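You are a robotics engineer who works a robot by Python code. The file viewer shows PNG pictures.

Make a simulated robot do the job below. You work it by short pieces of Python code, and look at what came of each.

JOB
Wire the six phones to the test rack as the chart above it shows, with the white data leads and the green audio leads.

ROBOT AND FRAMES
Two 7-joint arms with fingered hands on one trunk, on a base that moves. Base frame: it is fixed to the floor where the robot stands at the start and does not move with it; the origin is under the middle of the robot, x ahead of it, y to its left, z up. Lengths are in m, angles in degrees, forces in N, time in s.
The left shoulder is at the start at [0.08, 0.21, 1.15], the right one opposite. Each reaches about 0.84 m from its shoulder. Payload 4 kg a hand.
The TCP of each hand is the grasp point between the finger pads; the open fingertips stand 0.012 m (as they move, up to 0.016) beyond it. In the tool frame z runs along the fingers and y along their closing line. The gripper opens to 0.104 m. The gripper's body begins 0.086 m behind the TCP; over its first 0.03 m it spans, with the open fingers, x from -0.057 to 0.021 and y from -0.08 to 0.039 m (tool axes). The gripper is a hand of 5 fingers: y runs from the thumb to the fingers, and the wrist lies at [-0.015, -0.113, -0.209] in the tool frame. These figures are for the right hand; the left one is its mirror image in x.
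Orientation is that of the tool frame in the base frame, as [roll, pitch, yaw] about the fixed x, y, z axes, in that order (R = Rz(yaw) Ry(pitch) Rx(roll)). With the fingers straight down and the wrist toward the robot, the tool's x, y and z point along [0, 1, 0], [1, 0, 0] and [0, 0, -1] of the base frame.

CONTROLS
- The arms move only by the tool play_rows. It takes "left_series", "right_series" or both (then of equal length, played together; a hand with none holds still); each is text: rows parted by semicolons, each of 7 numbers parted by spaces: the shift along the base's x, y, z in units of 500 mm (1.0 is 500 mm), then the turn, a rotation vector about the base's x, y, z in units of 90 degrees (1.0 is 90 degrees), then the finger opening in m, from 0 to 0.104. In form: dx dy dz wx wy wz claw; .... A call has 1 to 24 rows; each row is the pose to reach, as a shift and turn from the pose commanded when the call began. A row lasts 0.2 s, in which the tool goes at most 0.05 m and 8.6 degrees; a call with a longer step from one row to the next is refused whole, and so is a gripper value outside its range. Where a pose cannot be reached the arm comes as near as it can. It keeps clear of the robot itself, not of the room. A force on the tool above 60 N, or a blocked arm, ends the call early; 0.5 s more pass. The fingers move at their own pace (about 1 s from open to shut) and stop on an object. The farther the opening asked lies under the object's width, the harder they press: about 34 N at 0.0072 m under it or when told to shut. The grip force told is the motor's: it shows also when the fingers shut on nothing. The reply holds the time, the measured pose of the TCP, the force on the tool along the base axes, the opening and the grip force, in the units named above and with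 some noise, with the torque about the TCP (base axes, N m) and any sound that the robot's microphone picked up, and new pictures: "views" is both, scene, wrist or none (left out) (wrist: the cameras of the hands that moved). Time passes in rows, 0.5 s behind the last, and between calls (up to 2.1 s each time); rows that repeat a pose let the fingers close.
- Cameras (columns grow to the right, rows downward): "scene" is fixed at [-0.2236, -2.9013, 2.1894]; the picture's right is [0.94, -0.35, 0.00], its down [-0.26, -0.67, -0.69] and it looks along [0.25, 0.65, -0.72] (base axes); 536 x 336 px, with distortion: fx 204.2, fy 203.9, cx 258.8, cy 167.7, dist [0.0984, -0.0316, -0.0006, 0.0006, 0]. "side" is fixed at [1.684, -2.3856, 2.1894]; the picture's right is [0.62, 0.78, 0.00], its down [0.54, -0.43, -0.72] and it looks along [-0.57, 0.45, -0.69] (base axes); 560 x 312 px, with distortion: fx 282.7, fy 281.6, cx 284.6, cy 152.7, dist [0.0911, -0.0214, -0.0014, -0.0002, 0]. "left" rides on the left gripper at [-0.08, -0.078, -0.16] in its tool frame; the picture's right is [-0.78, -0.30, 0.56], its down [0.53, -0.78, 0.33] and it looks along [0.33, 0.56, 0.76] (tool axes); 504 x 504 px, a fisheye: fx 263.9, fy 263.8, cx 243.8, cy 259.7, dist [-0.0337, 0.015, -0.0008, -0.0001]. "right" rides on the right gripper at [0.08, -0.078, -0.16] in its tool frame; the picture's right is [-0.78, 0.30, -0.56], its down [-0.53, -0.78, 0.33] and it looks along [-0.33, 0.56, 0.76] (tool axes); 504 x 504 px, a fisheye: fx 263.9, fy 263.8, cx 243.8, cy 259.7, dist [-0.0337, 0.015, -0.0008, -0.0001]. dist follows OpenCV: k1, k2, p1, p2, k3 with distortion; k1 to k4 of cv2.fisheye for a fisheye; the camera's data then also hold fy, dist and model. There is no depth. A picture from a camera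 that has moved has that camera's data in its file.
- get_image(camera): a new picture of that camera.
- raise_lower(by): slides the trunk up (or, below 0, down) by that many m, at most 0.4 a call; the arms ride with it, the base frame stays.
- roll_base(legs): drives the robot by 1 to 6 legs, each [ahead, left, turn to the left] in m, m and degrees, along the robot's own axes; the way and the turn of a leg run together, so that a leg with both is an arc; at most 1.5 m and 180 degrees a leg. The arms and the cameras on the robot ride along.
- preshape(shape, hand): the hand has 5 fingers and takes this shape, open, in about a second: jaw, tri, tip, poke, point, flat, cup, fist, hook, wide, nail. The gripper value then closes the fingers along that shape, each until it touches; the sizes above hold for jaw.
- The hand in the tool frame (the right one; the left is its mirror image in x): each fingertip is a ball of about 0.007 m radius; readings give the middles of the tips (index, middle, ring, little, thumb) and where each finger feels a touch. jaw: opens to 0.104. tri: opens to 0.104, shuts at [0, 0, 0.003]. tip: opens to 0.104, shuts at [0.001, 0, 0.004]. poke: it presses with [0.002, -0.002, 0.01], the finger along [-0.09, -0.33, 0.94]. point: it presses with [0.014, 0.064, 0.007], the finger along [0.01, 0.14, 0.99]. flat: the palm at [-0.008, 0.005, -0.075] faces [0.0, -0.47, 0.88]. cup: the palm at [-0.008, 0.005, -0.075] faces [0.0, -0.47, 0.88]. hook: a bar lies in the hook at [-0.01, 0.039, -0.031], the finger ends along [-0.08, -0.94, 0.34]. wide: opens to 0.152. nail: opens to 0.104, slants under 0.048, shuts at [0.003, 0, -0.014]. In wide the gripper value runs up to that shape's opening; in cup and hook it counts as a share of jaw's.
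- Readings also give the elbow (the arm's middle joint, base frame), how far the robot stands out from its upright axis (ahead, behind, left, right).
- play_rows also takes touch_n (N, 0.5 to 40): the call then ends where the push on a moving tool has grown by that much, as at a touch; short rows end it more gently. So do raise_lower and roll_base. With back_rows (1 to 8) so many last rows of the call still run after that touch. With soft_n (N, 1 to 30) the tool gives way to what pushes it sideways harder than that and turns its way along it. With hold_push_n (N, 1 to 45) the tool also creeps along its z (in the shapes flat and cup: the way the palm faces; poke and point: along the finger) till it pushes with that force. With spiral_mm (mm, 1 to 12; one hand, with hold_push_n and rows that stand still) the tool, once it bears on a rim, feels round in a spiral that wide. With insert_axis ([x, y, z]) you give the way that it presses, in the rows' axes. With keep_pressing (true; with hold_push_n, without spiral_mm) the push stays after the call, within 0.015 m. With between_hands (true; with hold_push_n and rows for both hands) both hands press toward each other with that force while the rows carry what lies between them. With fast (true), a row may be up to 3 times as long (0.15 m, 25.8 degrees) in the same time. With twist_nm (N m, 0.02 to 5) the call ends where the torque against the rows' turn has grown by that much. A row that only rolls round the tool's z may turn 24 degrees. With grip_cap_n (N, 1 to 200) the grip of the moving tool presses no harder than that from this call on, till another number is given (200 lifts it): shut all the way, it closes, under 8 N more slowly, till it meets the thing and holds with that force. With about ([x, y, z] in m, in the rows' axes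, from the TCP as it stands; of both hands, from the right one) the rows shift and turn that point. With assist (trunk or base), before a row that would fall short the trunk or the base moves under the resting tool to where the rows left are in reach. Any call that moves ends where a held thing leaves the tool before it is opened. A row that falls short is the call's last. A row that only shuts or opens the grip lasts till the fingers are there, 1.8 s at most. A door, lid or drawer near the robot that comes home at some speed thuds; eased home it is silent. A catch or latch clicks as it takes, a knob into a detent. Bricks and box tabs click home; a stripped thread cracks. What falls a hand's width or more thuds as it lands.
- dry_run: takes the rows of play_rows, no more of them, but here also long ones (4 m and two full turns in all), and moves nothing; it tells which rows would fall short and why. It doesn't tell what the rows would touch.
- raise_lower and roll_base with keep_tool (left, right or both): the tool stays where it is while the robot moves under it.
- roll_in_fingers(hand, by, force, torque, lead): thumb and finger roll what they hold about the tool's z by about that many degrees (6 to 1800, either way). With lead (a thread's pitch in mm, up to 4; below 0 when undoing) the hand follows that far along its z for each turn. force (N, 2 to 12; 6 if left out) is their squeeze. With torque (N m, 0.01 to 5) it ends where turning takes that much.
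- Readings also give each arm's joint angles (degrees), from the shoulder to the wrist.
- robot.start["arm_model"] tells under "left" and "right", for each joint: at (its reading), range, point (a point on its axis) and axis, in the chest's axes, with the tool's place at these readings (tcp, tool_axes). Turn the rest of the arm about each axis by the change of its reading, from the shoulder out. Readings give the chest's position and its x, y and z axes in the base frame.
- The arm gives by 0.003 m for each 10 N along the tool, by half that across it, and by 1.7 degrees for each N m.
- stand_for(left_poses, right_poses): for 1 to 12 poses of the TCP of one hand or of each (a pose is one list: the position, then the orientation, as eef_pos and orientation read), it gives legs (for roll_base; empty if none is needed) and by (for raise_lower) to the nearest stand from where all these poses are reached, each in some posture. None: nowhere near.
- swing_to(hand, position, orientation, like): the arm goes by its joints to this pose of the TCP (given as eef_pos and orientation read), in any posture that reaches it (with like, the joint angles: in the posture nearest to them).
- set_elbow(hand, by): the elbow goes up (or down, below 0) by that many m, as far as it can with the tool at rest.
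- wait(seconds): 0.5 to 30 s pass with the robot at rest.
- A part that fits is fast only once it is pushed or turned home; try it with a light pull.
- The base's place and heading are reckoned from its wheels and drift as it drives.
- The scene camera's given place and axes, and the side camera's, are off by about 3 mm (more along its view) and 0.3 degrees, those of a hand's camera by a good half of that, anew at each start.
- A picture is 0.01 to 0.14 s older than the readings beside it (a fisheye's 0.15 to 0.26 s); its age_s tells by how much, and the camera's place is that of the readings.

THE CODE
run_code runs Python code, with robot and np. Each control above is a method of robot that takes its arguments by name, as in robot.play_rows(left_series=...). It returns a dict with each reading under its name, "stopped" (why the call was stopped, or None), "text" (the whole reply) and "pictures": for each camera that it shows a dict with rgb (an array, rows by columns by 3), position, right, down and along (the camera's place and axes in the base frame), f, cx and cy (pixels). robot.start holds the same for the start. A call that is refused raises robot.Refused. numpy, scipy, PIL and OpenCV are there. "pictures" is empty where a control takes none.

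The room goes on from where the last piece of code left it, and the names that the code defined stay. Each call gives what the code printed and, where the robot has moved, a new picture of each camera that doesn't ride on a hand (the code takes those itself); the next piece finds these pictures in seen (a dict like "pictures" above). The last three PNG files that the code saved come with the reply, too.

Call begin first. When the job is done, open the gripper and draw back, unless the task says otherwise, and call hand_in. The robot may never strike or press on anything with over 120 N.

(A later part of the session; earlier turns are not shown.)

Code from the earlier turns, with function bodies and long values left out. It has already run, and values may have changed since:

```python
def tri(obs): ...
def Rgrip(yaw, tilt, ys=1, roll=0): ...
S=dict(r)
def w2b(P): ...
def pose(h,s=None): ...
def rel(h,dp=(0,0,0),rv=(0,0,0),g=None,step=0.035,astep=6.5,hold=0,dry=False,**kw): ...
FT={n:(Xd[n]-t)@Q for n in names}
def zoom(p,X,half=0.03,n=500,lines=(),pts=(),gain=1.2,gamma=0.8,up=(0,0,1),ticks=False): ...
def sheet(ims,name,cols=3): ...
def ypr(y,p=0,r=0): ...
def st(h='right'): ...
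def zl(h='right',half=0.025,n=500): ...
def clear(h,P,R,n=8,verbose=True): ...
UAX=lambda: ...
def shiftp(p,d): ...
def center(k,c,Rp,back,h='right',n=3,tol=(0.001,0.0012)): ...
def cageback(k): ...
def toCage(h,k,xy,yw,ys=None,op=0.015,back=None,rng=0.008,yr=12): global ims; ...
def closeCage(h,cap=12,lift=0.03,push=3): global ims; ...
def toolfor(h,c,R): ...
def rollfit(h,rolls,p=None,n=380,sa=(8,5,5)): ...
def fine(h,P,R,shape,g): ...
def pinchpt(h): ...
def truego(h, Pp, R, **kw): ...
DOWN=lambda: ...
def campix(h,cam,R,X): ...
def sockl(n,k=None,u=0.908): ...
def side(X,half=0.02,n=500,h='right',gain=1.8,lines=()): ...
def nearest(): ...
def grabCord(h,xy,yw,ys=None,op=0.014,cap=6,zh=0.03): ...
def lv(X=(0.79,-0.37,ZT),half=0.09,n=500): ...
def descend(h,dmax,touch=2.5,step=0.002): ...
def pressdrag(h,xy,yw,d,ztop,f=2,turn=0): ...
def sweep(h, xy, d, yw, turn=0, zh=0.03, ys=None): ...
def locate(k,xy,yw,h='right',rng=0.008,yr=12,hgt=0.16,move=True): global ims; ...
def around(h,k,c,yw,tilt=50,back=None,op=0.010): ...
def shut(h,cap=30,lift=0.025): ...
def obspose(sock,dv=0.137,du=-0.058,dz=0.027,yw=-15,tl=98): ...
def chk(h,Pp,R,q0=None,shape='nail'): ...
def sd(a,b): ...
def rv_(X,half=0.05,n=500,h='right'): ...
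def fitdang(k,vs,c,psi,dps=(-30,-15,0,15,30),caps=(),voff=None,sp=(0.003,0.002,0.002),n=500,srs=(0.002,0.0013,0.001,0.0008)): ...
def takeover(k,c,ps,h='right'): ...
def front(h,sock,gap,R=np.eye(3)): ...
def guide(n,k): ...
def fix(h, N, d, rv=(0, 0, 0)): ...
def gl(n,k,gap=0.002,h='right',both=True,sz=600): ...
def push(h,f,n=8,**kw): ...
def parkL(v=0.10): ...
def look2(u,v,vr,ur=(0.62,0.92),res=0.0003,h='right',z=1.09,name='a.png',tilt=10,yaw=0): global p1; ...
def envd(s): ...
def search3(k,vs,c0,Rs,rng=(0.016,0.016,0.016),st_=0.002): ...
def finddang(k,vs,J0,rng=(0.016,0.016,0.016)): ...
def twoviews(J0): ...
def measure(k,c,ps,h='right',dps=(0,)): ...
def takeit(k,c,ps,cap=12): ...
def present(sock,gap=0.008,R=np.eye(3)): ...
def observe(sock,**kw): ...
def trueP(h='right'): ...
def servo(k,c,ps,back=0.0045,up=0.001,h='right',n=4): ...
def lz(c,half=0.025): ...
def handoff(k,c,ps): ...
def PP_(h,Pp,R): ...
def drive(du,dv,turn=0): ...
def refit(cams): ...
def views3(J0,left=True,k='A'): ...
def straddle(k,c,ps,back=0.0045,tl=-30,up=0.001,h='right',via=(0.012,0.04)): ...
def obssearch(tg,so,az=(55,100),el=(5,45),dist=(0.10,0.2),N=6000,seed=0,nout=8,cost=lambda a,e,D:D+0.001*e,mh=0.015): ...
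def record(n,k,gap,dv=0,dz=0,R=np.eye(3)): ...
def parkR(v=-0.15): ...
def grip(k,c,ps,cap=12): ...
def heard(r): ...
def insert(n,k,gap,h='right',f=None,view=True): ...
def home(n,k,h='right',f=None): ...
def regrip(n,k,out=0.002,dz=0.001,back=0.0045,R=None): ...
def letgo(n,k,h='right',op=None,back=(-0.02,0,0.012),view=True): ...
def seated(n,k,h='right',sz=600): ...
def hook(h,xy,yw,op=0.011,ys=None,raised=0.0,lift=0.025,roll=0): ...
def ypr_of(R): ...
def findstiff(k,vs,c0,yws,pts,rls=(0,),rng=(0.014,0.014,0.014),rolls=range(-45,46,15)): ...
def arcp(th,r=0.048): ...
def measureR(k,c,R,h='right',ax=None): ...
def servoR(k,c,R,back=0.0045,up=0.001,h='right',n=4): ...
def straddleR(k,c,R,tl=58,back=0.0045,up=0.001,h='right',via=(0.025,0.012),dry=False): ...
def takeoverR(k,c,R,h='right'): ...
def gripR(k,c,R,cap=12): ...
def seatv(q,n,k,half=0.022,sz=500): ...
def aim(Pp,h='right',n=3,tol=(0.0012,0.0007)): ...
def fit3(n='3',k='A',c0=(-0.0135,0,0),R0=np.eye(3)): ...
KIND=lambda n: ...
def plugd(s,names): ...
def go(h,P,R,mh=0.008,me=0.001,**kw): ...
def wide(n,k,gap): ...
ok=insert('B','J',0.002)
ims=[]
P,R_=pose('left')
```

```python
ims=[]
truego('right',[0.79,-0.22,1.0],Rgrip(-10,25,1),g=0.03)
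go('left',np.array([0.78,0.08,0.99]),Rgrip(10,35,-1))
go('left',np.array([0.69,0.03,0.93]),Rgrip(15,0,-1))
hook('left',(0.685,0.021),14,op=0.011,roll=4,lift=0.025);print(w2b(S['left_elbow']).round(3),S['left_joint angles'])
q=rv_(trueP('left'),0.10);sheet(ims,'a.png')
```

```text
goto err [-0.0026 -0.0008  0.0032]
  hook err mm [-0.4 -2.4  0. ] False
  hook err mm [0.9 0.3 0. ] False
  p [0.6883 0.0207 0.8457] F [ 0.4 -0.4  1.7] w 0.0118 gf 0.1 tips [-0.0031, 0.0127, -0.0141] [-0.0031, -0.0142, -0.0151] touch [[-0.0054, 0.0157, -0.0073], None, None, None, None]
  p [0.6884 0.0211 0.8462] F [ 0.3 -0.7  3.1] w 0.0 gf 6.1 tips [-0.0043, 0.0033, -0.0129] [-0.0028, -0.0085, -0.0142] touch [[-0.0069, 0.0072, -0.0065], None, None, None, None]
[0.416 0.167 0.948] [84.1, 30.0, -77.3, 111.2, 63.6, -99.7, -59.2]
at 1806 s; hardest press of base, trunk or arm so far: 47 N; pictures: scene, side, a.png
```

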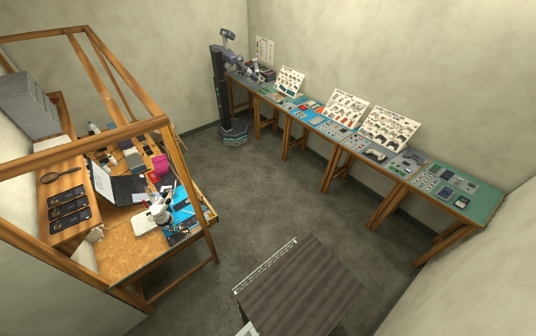

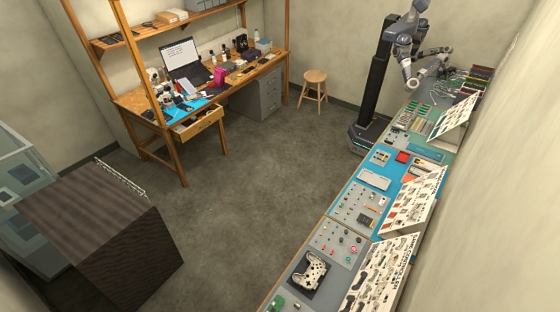

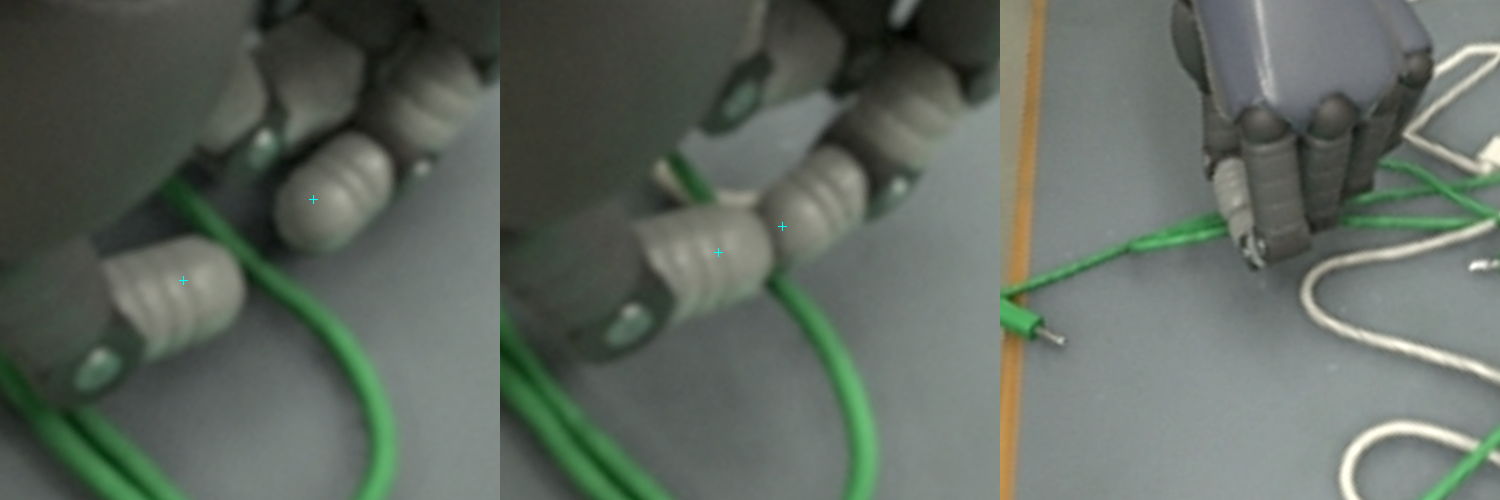

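```python
ims=[]
truego('left',[0.65,0.0,0.91],Rgrip(20,0,-1),step=0.008,hold=1);print(S['left_joint angles']);q=rv_([0.74,0.02,0.88],0.14,700)
truego('left',[0.62,-0.03,0.94],Rgrip(25,0,-1),step=0.008,hold=1);print(S['left_joint angles']);q=rv_([0.74,0.02,0.88],0.14,700);st('left')
sheet(ims,'a.png')
```

```text
[97.5, 22.1, -82.6, 122.8, 62.1, -104.9, -54.6]
[102.7, 28.9, -94.1, 134.8, 63.4, -98.6, -37.0]
  p [ 0.623  -0.0314  0.9265] F [ 0.3  0.3 -0.6] w 0.0 gf 6.3 tips [-0.0043, 0.0033, -0.0129] [-0.0028, -0.0085, -0.0142] touch None
at 1811 s; hardest press of base, trunk or arm so far: 47 N; pictures: scene, side, a.png
```

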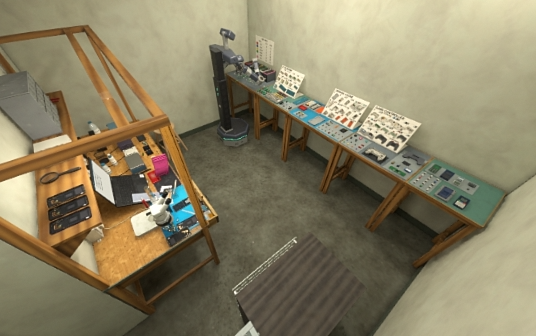

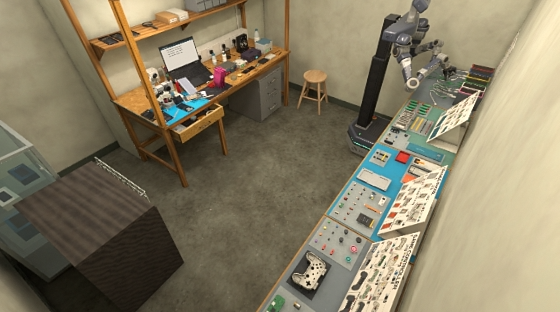

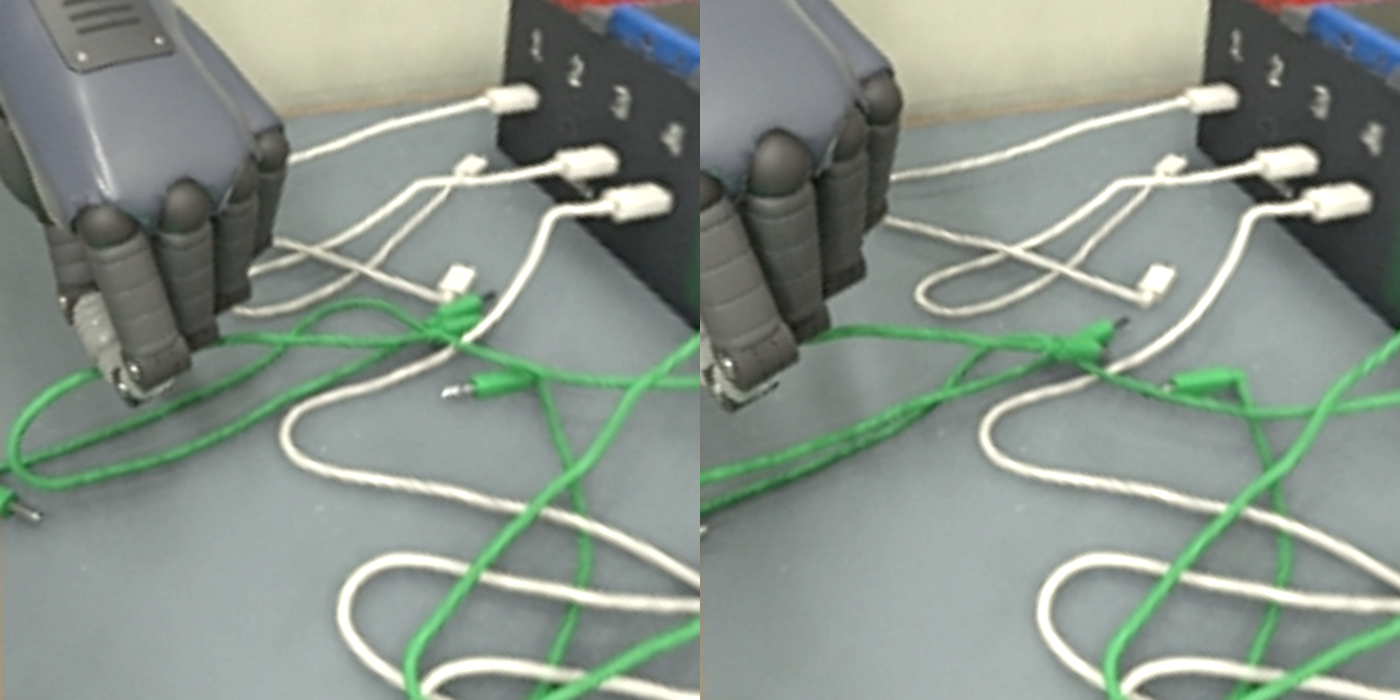

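```python
ims=[]
truego('left',[0.63,-0.03,0.975],Rgrip(20,5,-1),step=0.008,hold=1);print(S['left_joint angles'],w2b(S['left_elbow']).round(2));q=rv_([0.72,0.02,0.90],0.14,700)
truego('left',[0.635,-0.04,1.01],Rgrip(15,10,-1),step=0.008,hold=1);print(S['left_joint angles'],w2b(S['left_elbow']).round(2));q=rv_([0.72,0.02,0.92],0.14,700);st('left')
sheet(ims,'a.png')
```

```text
[87.0, 38.7, -78.7, 136.4, 72.5, -97.2, -32.1] [0.41 0.2  0.97]
  elbow -> [0.42 0.14 0.93]
[74.4, 41.7, -64.9, 138.0, 77.1, -101.3, -30.1] [0.46 0.21 0.98]
  p [ 0.6394 -0.041   0.998 ] F [ 0.1 -0.1 -0.1] w 0.0 gf 5.7 tips [-0.0043, 0.0033, -0.0129] [-0.0028, -0.0085, -0.0142] touch None
at 1816 s; hardest press of base, trunk or arm so far: 47 N; pictures: scene, side, a.png
```

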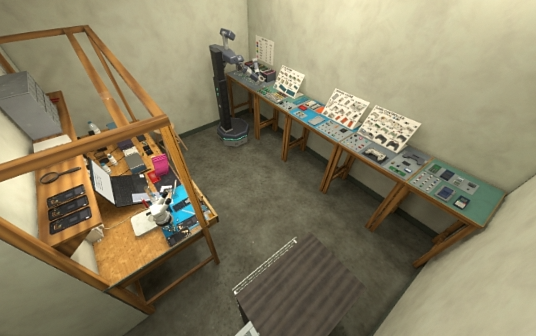

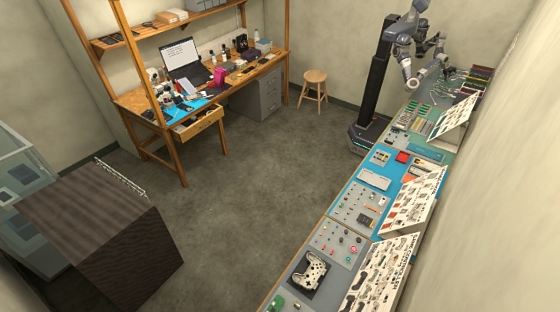

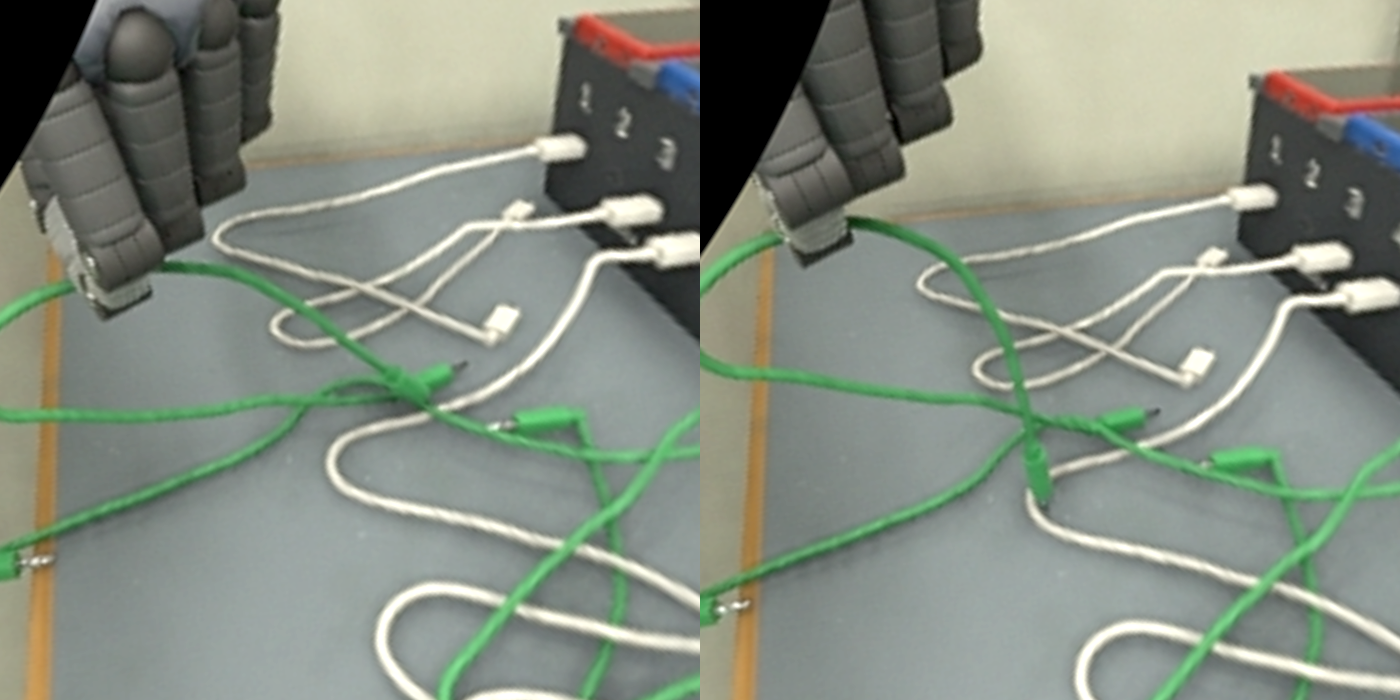

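```python
ims=[]
truego('left',[0.675,-0.02,1.025],Rgrip(0,15,-1),step=0.006,hold=3);print(S['left_joint angles'],w2b(S['left_elbow']).round(2))
J0=np.array([0.745,-0.02,0.94])
vs=views3(J0,left=True)
ims+=[zoom(q,J0,0.07,500) for q in vs];sheet(ims,'a.png')
```

```text
elbow -> [0.47 0.14 0.94]
[68.7, 48.0, -57.3, 126.1, 86.3, -101.0, -48.8] [0.48 0.22 1.  ]
  reg [False, True, False]
at 1825 s; hardest press of base, trunk or arm so far: 47 N; pictures: scene, side, a.png
```

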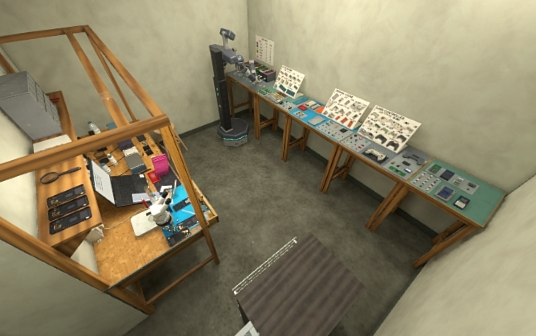

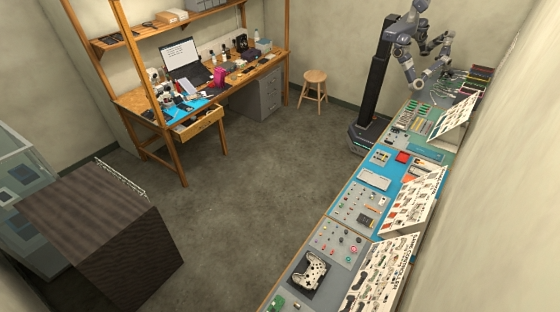

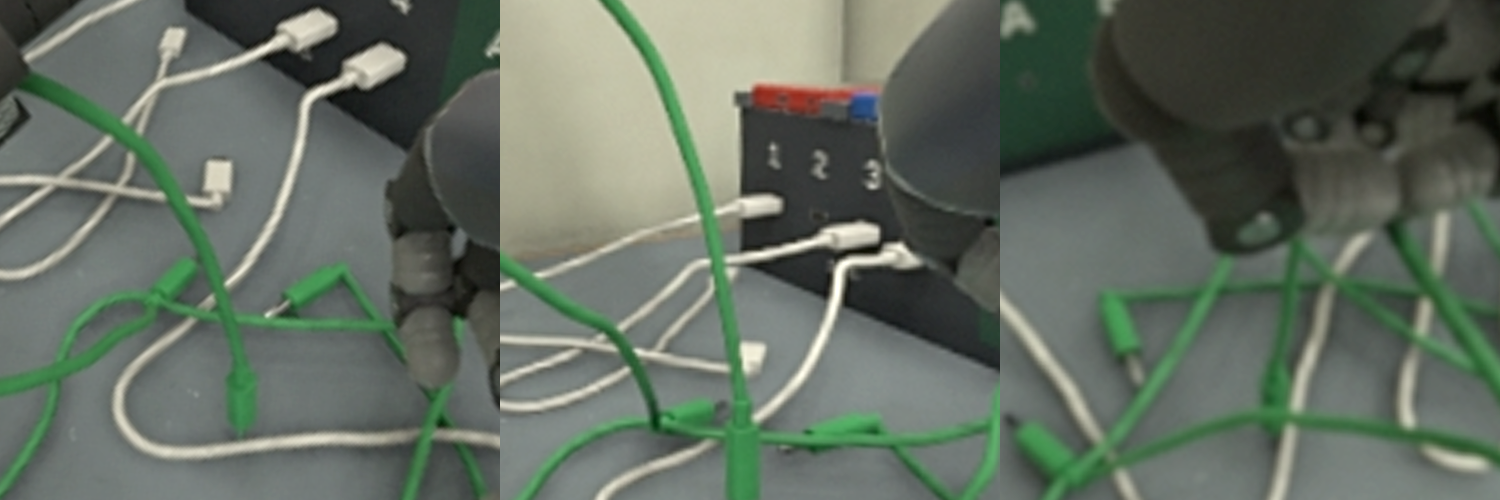

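```python
X,e=tri([(vs[0],ims[0].inv(240,368)),(vs[1],ims[1].inv(241,402))]);print(X,e)
ims=[]
truego('left',[0.685,-0.025,1.055],Rgrip(0,22,-1),step=0.006,hold=3);print(S['left_joint angles'],w2b(S['left_elbow']).round(2))
J0=X+[0.012,-0.005,0.033]
vs=views3(J0,left=False)
c,ps=finddang('J',vs,J0,(0.014,0.014,0.014));ims+=[zoom(q,J0,0.07,500) for q in vs];sheet(ims,'a.png',2)
```

```text
[ 0.7366 -0.0266  0.8984] [array([0.9, 0.5]), array([-0.2, -1. ])]
  elbow -> [0.51 0.17 0.96]
[62.5, 49.2, -48.6, 128.4, 85.6, -102.8, -47.6] [0.51 0.22 1.  ]
  reg [False, True]
  search [(78.2, 0)]
  dang [ 0.7448 -0.0238  0.9058] psi 6.9 axis [ 0.001  0.004 -1.   ] inl 104 / 135
at 1834 s; hardest press of base, trunk or arm so far: 47 N; pictures: scene, side, a.png
```

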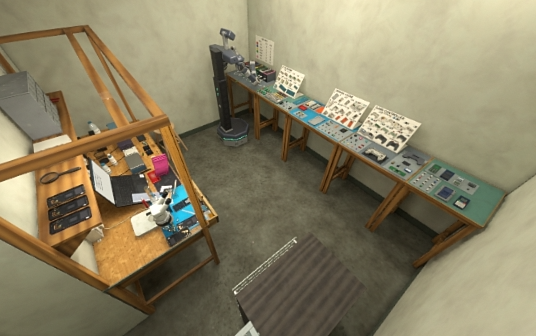

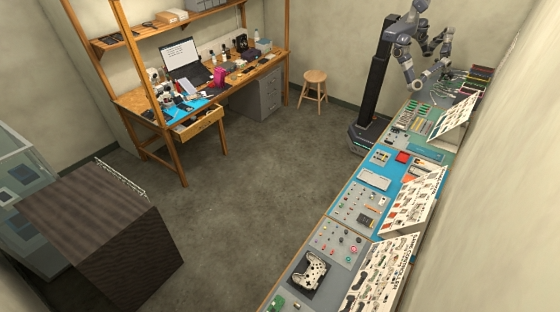

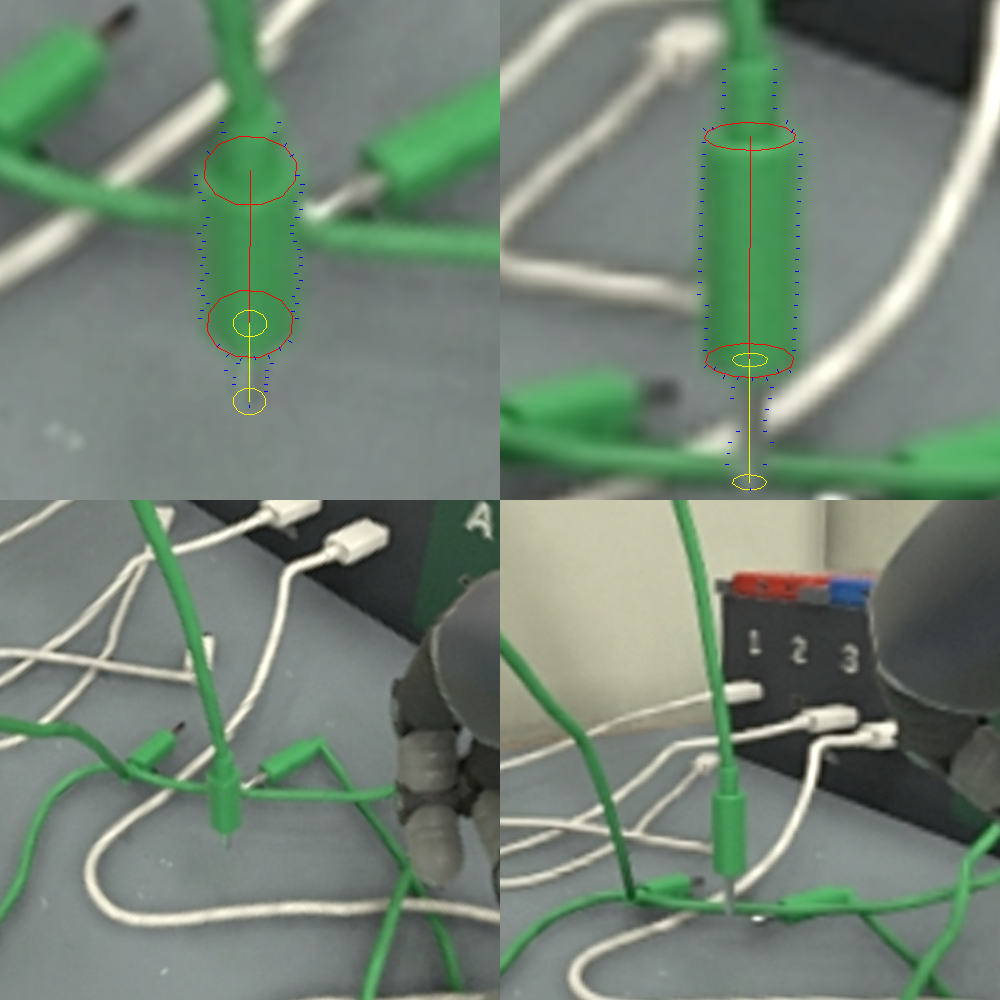

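```python
ims=[]
ps=-30;straddleR('J',c,ypr(ps,90,0),60,dry=True,via=(0.018,0.025))
c,ps=straddle('J',c,ps,back=0.004,via=(0.018,0.025));sheet(ims,'a.png')
```

```text
{} hand 0.0292 every row is in reach
{} hand 0.0149 every row is in reach
  clear right {'hand': 0.019}
  tips in plug frame mm (along,side,up) [[-1.1, 18.0, 1.7], [-3.3, -12.4, 2.8]] shift 0.2 psi -30.0 True
   off [-1.2 -1.8 -1.3]
  tips in plug frame mm (along,side,up) [[-2.0, 16.1, 3.7], [-4.2, -14.3, 4.9]] shift -0.2 psi -30.0 True
   off [-0.3  0.1 -3.4]
  tips in plug frame mm (along,side,up) [[-3.7, 16.7, -0.2], [-5.9, -13.7, 1.0]] shift 0.0 psi -30.0 True
   off [ 1.4 -0.5  0.5]
at 1842 s; hardest press of base, trunk or arm so far: 47 N; pictures: scene, side, a.png
```

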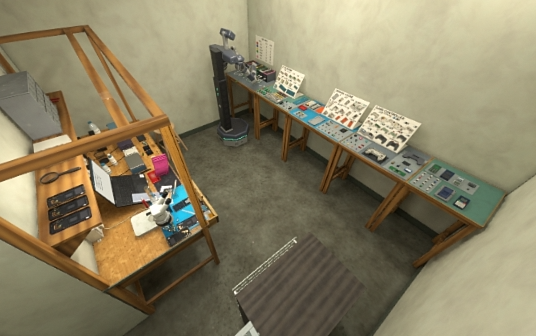

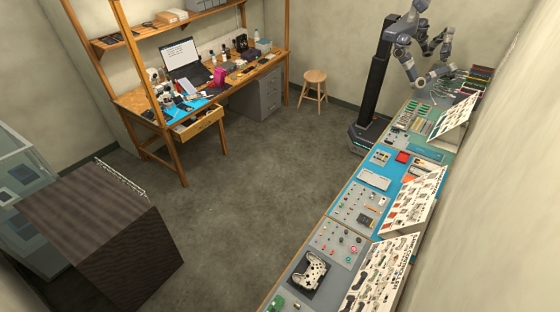

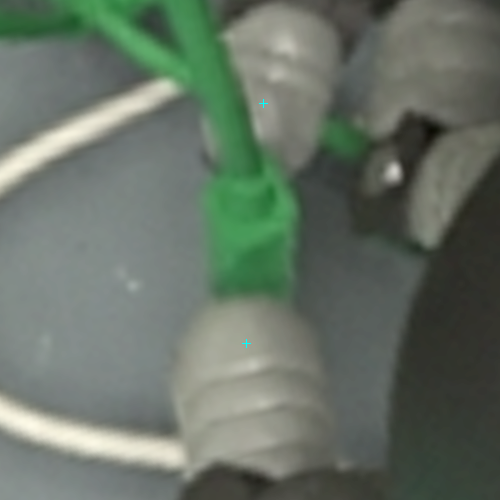

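```python
ims=[]
def gripL(k,c,ps,cap=12):
    rel('right',g=0,hold=3,grip_cap_n=5);st();rel('right',hold=2,grip_cap_n=cap);st();takeover(k,c,ps)
gripL('J',c,ps,10)
truego('left',[0.65,0.0,0.99],Rgrip(0,22,-1),step=0.012);truego('left',[0.635,0.02,0.925],Rgrip(-10,10,-1),step=0.012)
q=rv_([0.70,0.0,0.9],0.1,600,h='left')
rel('left',g=0.025,hold=2);P,Rl=pose('left');go('left',P+[0.0,0.04,0.06],Rl)
q=rv_([0.70,0.0,0.88],0.12,600,h='left');zl('right',0.05,600);st()
sheet(ims,'a.png')
```

```text
p [ 0.74   -0.022   0.8967] F [-0.2  0.   0.1] w 0.0053 gf 5.0 tips [0.0036, 0.0084, -0.0132] [0.0024, -0.011, -0.016] touch [[0.0027, 0.0045, -0.0131], None, None, None, [0.0026, -0.0063, -0.0145]]
  p [ 0.74   -0.022   0.8967] F [ 0.1 -0.1  0.3] w 0.0049 gf 9.8 tips [0.0038, 0.0077, -0.0141] [0.0025, -0.0103, -0.0159] touch [[0.002, 0.0049, -0.0119], None, None, None, [0.0025, -0.0062, -0.0143]]
  in tool [ 0.9 -0.6 -9.4]
  elbow -> [0.53 0.17 0.98]
  elbow -> [0.41 0.19 0.96]
  p [ 0.7402 -0.0225  0.8954] F [-0.2 -0.2 -0.3] w 0.0051 gf 10.9 tips [0.0049, 0.0082, -0.0147] [0.004, -0.0109, -0.016] touch [[0.004, 0.0037, -0.0126], None, None, None, [0.0041, -0.0057, -0.0148]]
at 1856 s; hardest press of base, trunk or arm so far: 47 N; pictures: scene, side, a.png
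```

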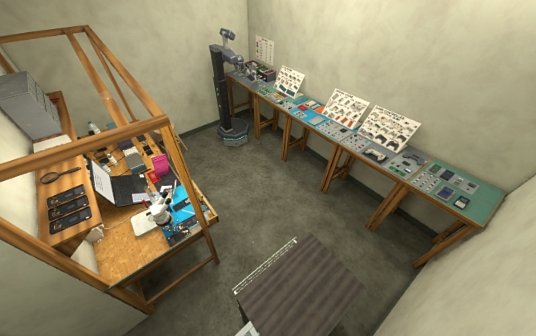

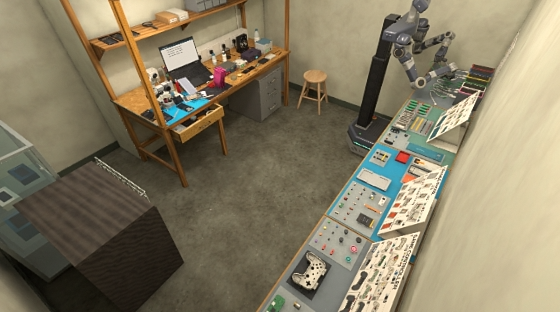

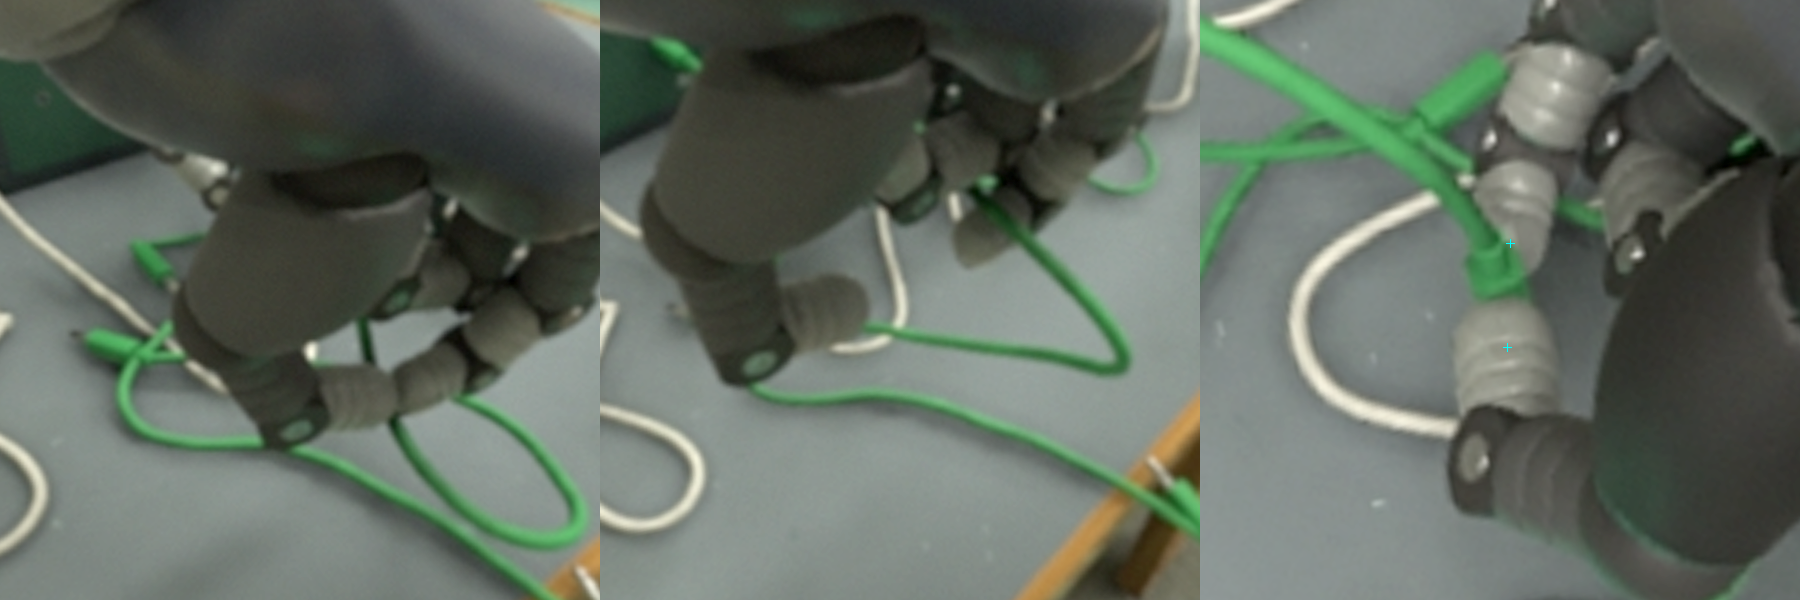

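```python
ims=[]
truego('left',[0.63,0.02,0.93],Rgrip(-10,10,-1),step=0.012);rel('left',g=0.07,hold=3);q=rv_(trueP('left'),0.09,600,h='left')
P,Rl=pose('left');go('left',P+[0.0,0.0,0.05],Rl);q=rv_(trueP('left'),0.09,600,h='left');zl('right',0.05,600);st()
sheet(ims,'a.png')
```

```text
elbow -> [0.42 0.21 0.98]
  elbow -> [0.41 0.2  0.97]
  elbow -> [0.41 0.17 0.95]
  p [ 0.7406 -0.0215  0.8959] F [-0.1  0.2 -0.1] w 0.0051 gf 10.0 tips [0.0049, 0.0082, -0.0147] [0.004, -0.0109, -0.016] touch [[0.0043, 0.0038, -0.013], None, None, None, [0.004, -0.0066, -0.0155]]
at 1867 s; hardest press of base, trunk or arm so far: 47 N; pictures: scene, side, a.png
```

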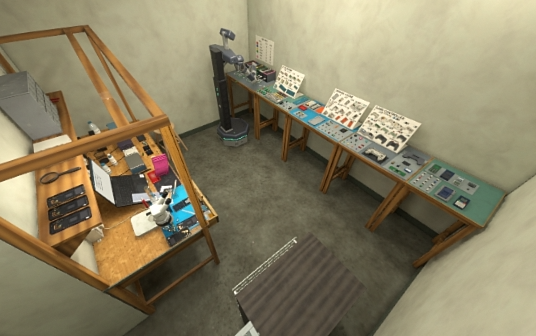

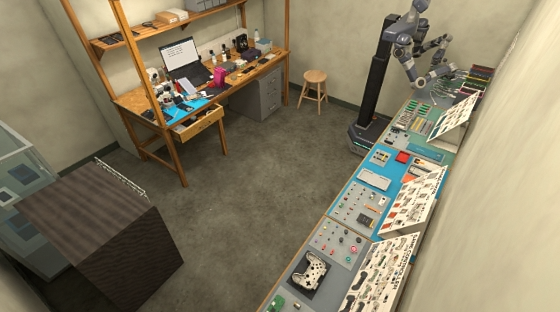

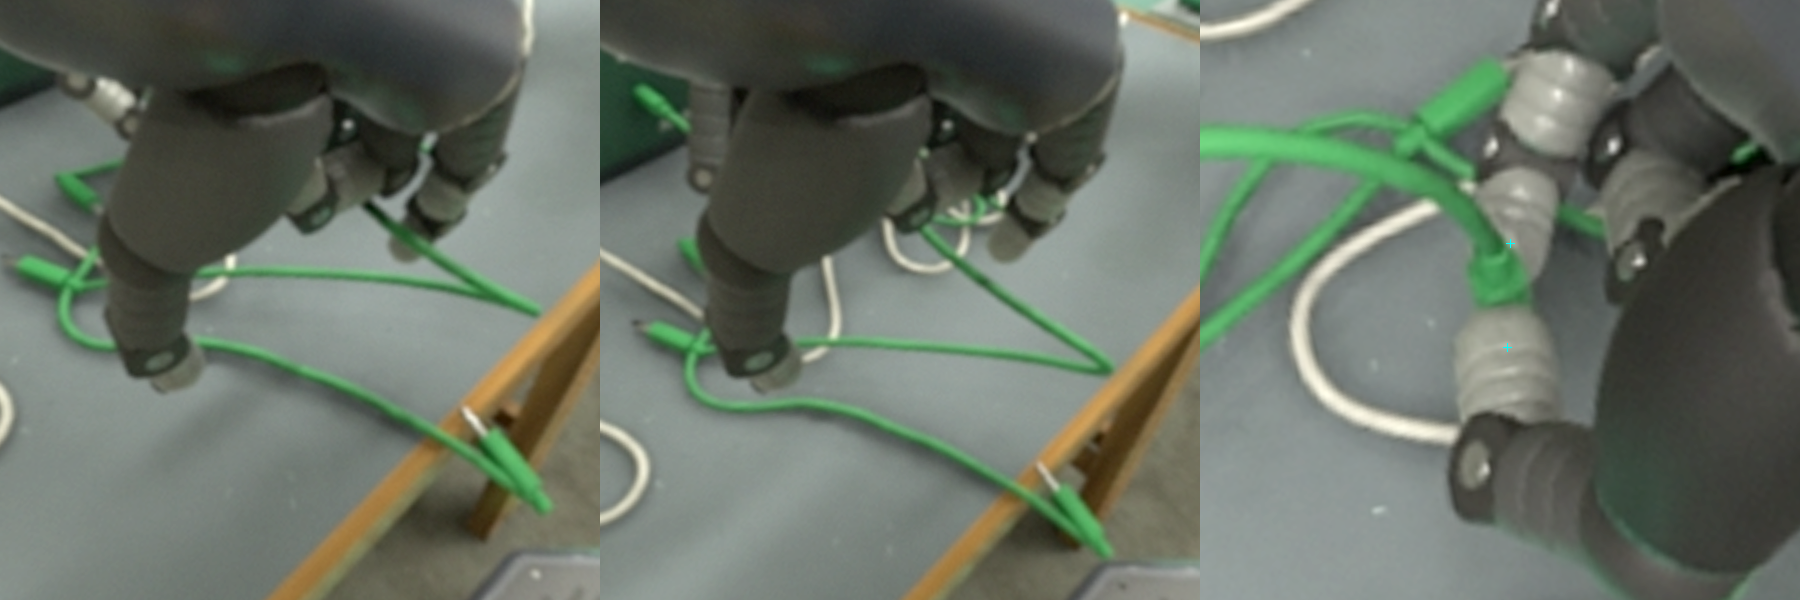

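```python
ims=[]
go('left',np.array([0.70,0.10,0.99]),Rgrip(0,30,-1),g=0.022)
go('left',np.array([0.78,0.14,1.01]),Rgrip(0,55,-1))
present('A',0.008,ypr(0,2,-26))
go('left',np.array([0.86,0.14,1.04]),Rgrip(0,68,-1))
Pl,Rl=obspose('A',dv=0.145,du=-0.055,dz=0.05,tl=92);print(Pl,clear('left',Pl,Rl,verbose=False))
go('left',Pl+[-0.01,0.015,0.03],Rl);go('left',Pl,Rl,hold=1)
gl('A','J',0.008);sheet(ims,'a.png')
```

```text
elbow -> [0.43 0.19 0.96]
  elbow -> [0.41 0.19 0.96]
  clear right {'plugs': 0.011}
  p [0.8805 0.01   0.8913] F [0.8 0.8 0.4] w 0.0042 gf 4.7 tips [0.004, 0.0097, -0.0124] [0.003, -0.0106, -0.0154] touch [[0.0045, 0.0045, -0.0131], None, None, None, [0.0034, -0.0062, -0.0129]]
[0.9844 0.0419 1.0332] {'rack': np.float64(0.037200000000000025), 'table': np.float64(0.08005203402059782), 'wall': np.float64(0.04881730083461342), 'board': np.float64(0.5032788061333296), 'board2': np.float64(0.5025121417094427), 'bits': np.float64(0.4853969221506677), 'plugs': np.float64(0.049924214416708704), 'hand': np.float64(0.04716825833974923)}
goto err [-0.0015  0.0014 -0.0035]
  reg True True
  p [0.8803 0.0097 0.8914] F [ 0.3 -0.4 -0.3] w 0.0042 gf 4.3 tips [0.004, 0.0097, -0.0124] [0.003, -0.0106, -0.0154] touch [[0.004, 0.0034, -0.0125], None, None, None, [0.0036, -0.0056, -0.0135]]
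at 1884 s; hardest press of base, trunk or arm so far: 47 N; pictures: scene, side, a.png
```

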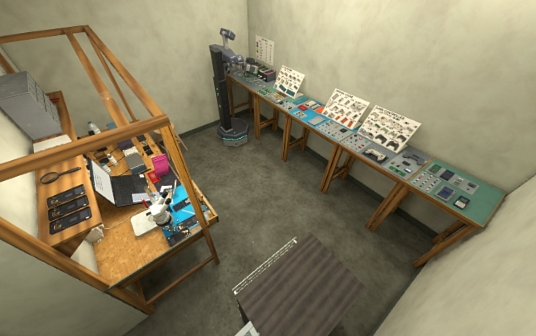

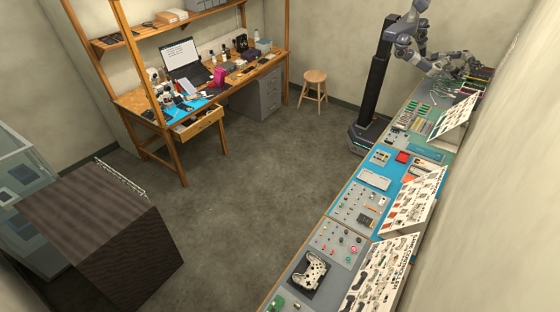

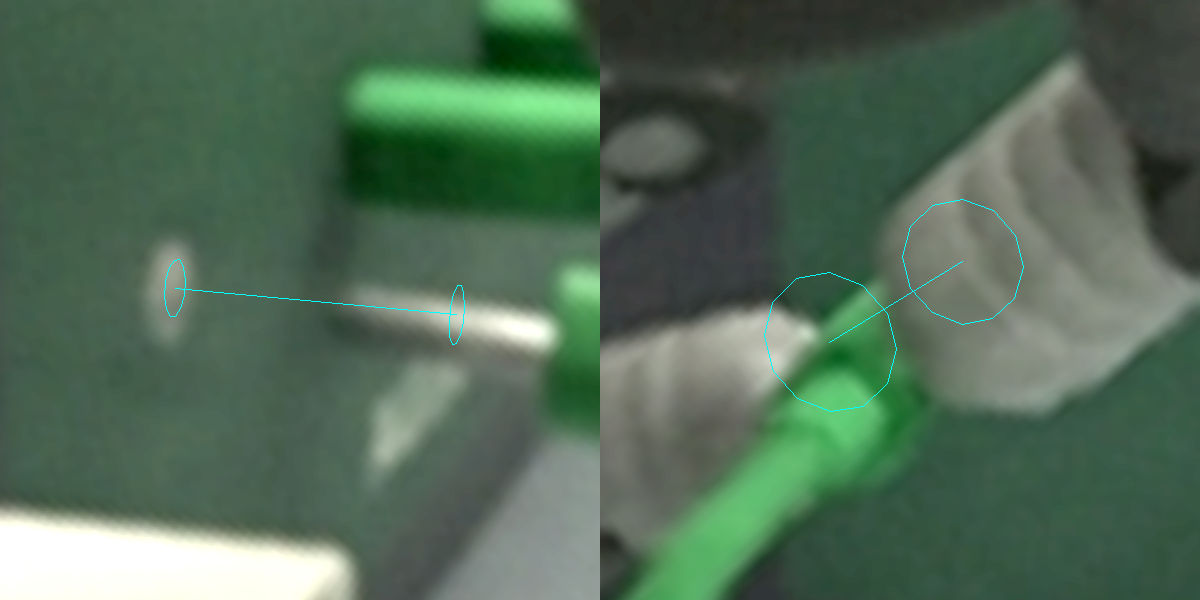

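```python
ims=[]
fix('right',FT['A']+[-0.010,-0.001,-0.0005],(5,1,0.5),(0,5.4,-2.6));gl('A','J',0.005);sheet(ims,'a.png')
```

```text
reg True True
  p [0.886  0.0121 0.8948] F [-0.6 -0.   0.3] w 0.0042 gf 4.2 tips [0.004, 0.0097, -0.0124] [0.003, -0.0106, -0.0154] touch [[0.0041, 0.0045, -0.0129], None, None, None, [0.0045, -0.0056, -0.0132]]
at 1886 s; hardest press of base, trunk or arm so far: 47 N; pictures: scene, side, a.png
```

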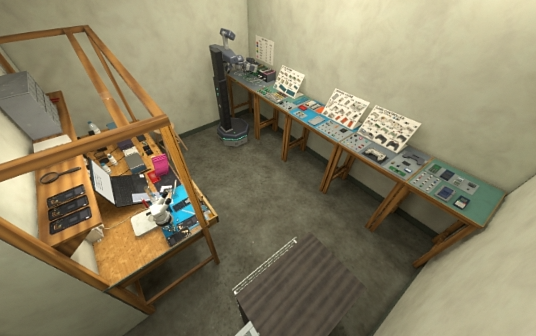

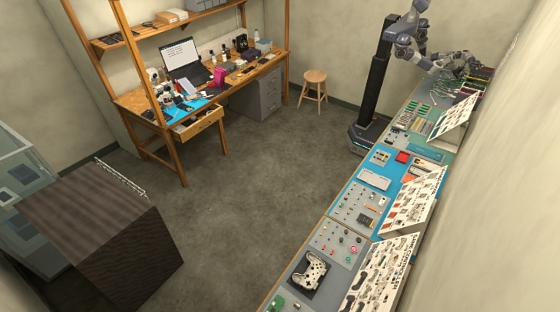

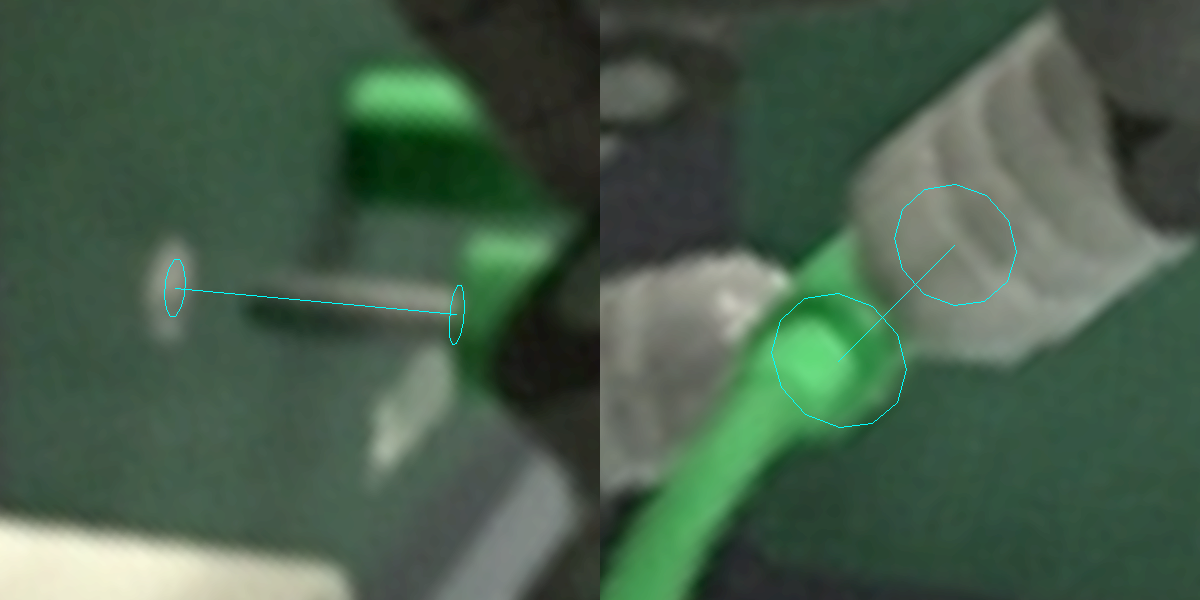

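```python
ims=[]
fix('right',FT['A']+[-0.004,0,0],(1.5,-0.5,0.3));gl('A','J',0.003)
P0=trueP();push('right',2.5,8);print((trueP()-P0)*1e3);gl('A','J',-0.004);sheet(ims,'a.png',2)
```

```text
reg True True
  p [0.8869 0.013  0.894 ] F [-0.  -0.2  0. ] w 0.0042 gf 4.5 tips [0.004, 0.0097, -0.0124] [0.003, -0.0106, -0.0154] touch [[0.0045, 0.0047, -0.0123], None, None, None, [0.0041, -0.0062, -0.0137]]
  push 2.5 moved mm [7.7 0.7 2.2] F [-0.4 -0.   0.1] w 0.0046 gf 4.2
[6.2601 0.002  2.6669]
  reg True True
  p [0.8949 0.0137 0.8961] F [-1.5 -0.   0.4] w 0.0042 gf 4.6 tips [0.004, 0.0081, -0.0138] [0.0034, -0.0119, -0.0151] touch [[0.0029, 0.0034, -0.0122], None, None, None, [0.003, -0.0055, -0.0125]]
at 1892 s; hardest press of base, trunk or arm so far: 47 N; pictures: scene, side, a.png
```

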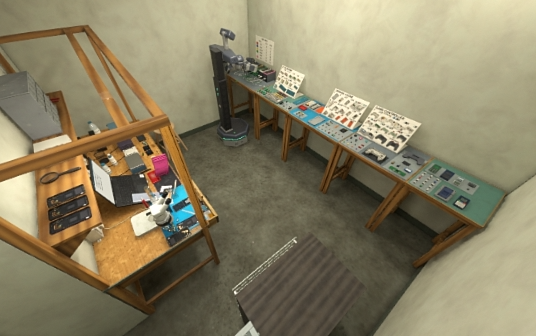

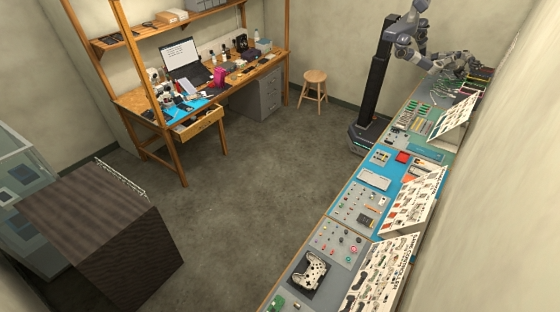

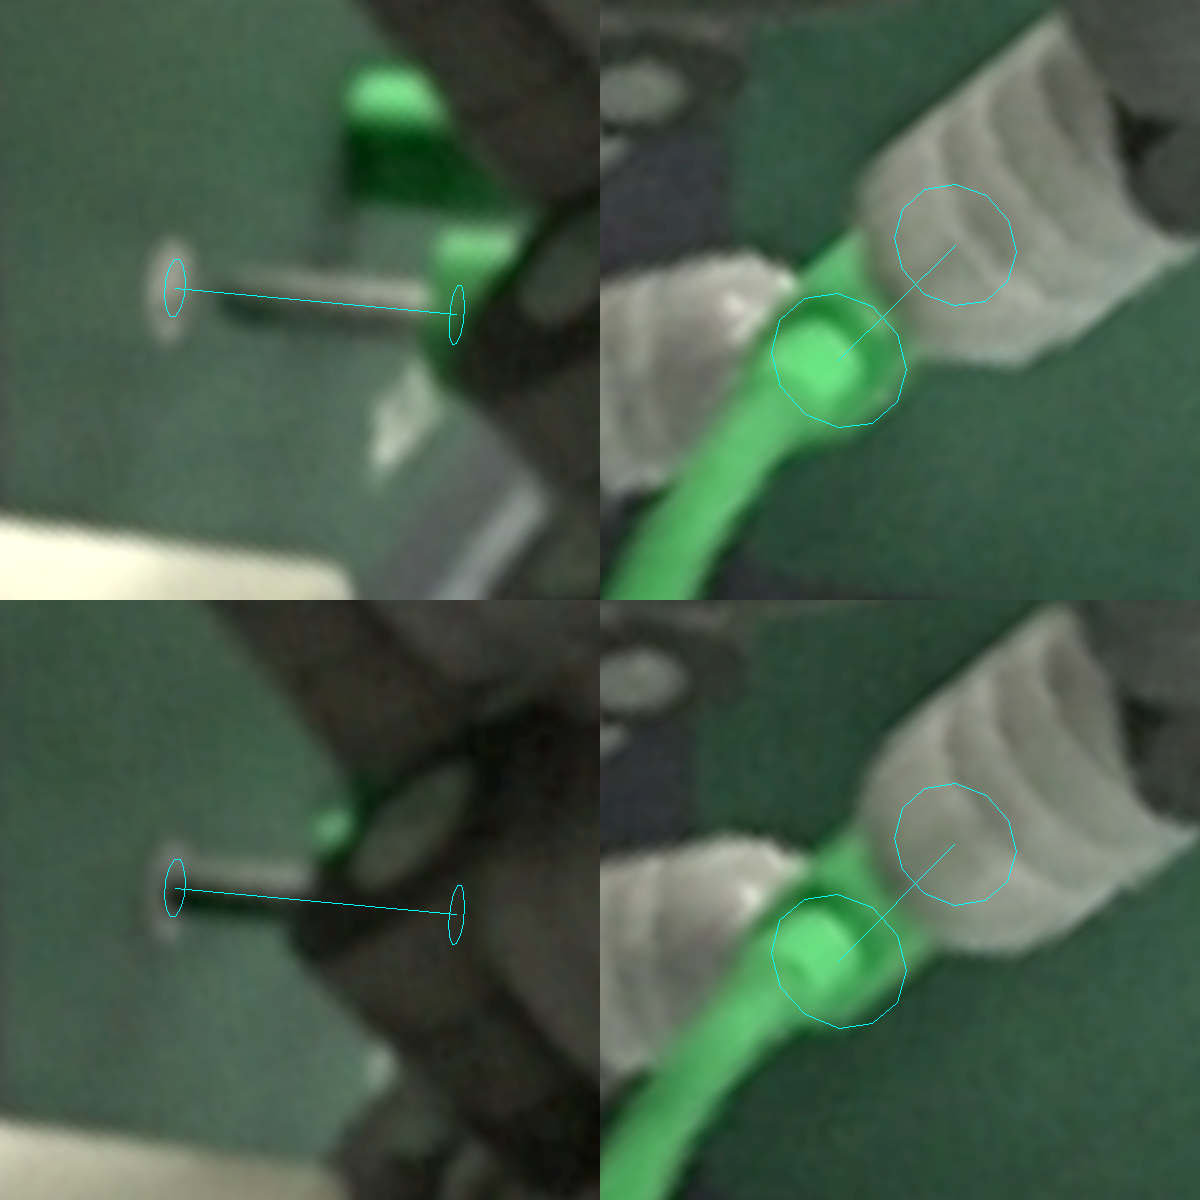

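```python
ims=[]
rel('right',[0,-0.0003,-0.0012],hold=1);P0=trueP()
r=push('right',4,8,grip_cap_n=16);st();print((trueP()-P0)*1e3);gl('A','J',-0.010);sheet(ims,'a.png',2)
```

```text
push 4 moved mm [2.4 1.1 0.4] F [-2.7 -0.3 -0. ] w 0.0037 gf 15.7
  p [0.8977 0.012  0.8931] F [-2.7 -0.3 -0. ] w 0.0037 gf 15.7 tips [0.004, 0.0081, -0.0138] [0.0034, -0.0119, -0.0151] touch [[0.0003, 0.003, -0.0088], None, None, None, [0.0015, -0.0071, -0.0093]]
[ 2.5908  1.2854 -0.7216]
  reg True True
  p [0.8978 0.0119 0.8932] F [-2.2  1.  -0.4] w 0.0038 gf 15.5 tips [0.004, 0.0081, -0.0138] [0.0034, -0.0119, -0.0151] touch [[0.0004, 0.0025, -0.0089], None, None, None, [0.0017, -0.0074, -0.0088]]
at 1897 s; hardest press of base, trunk or arm so far: 47 N; pictures: scene, side, a.png
```

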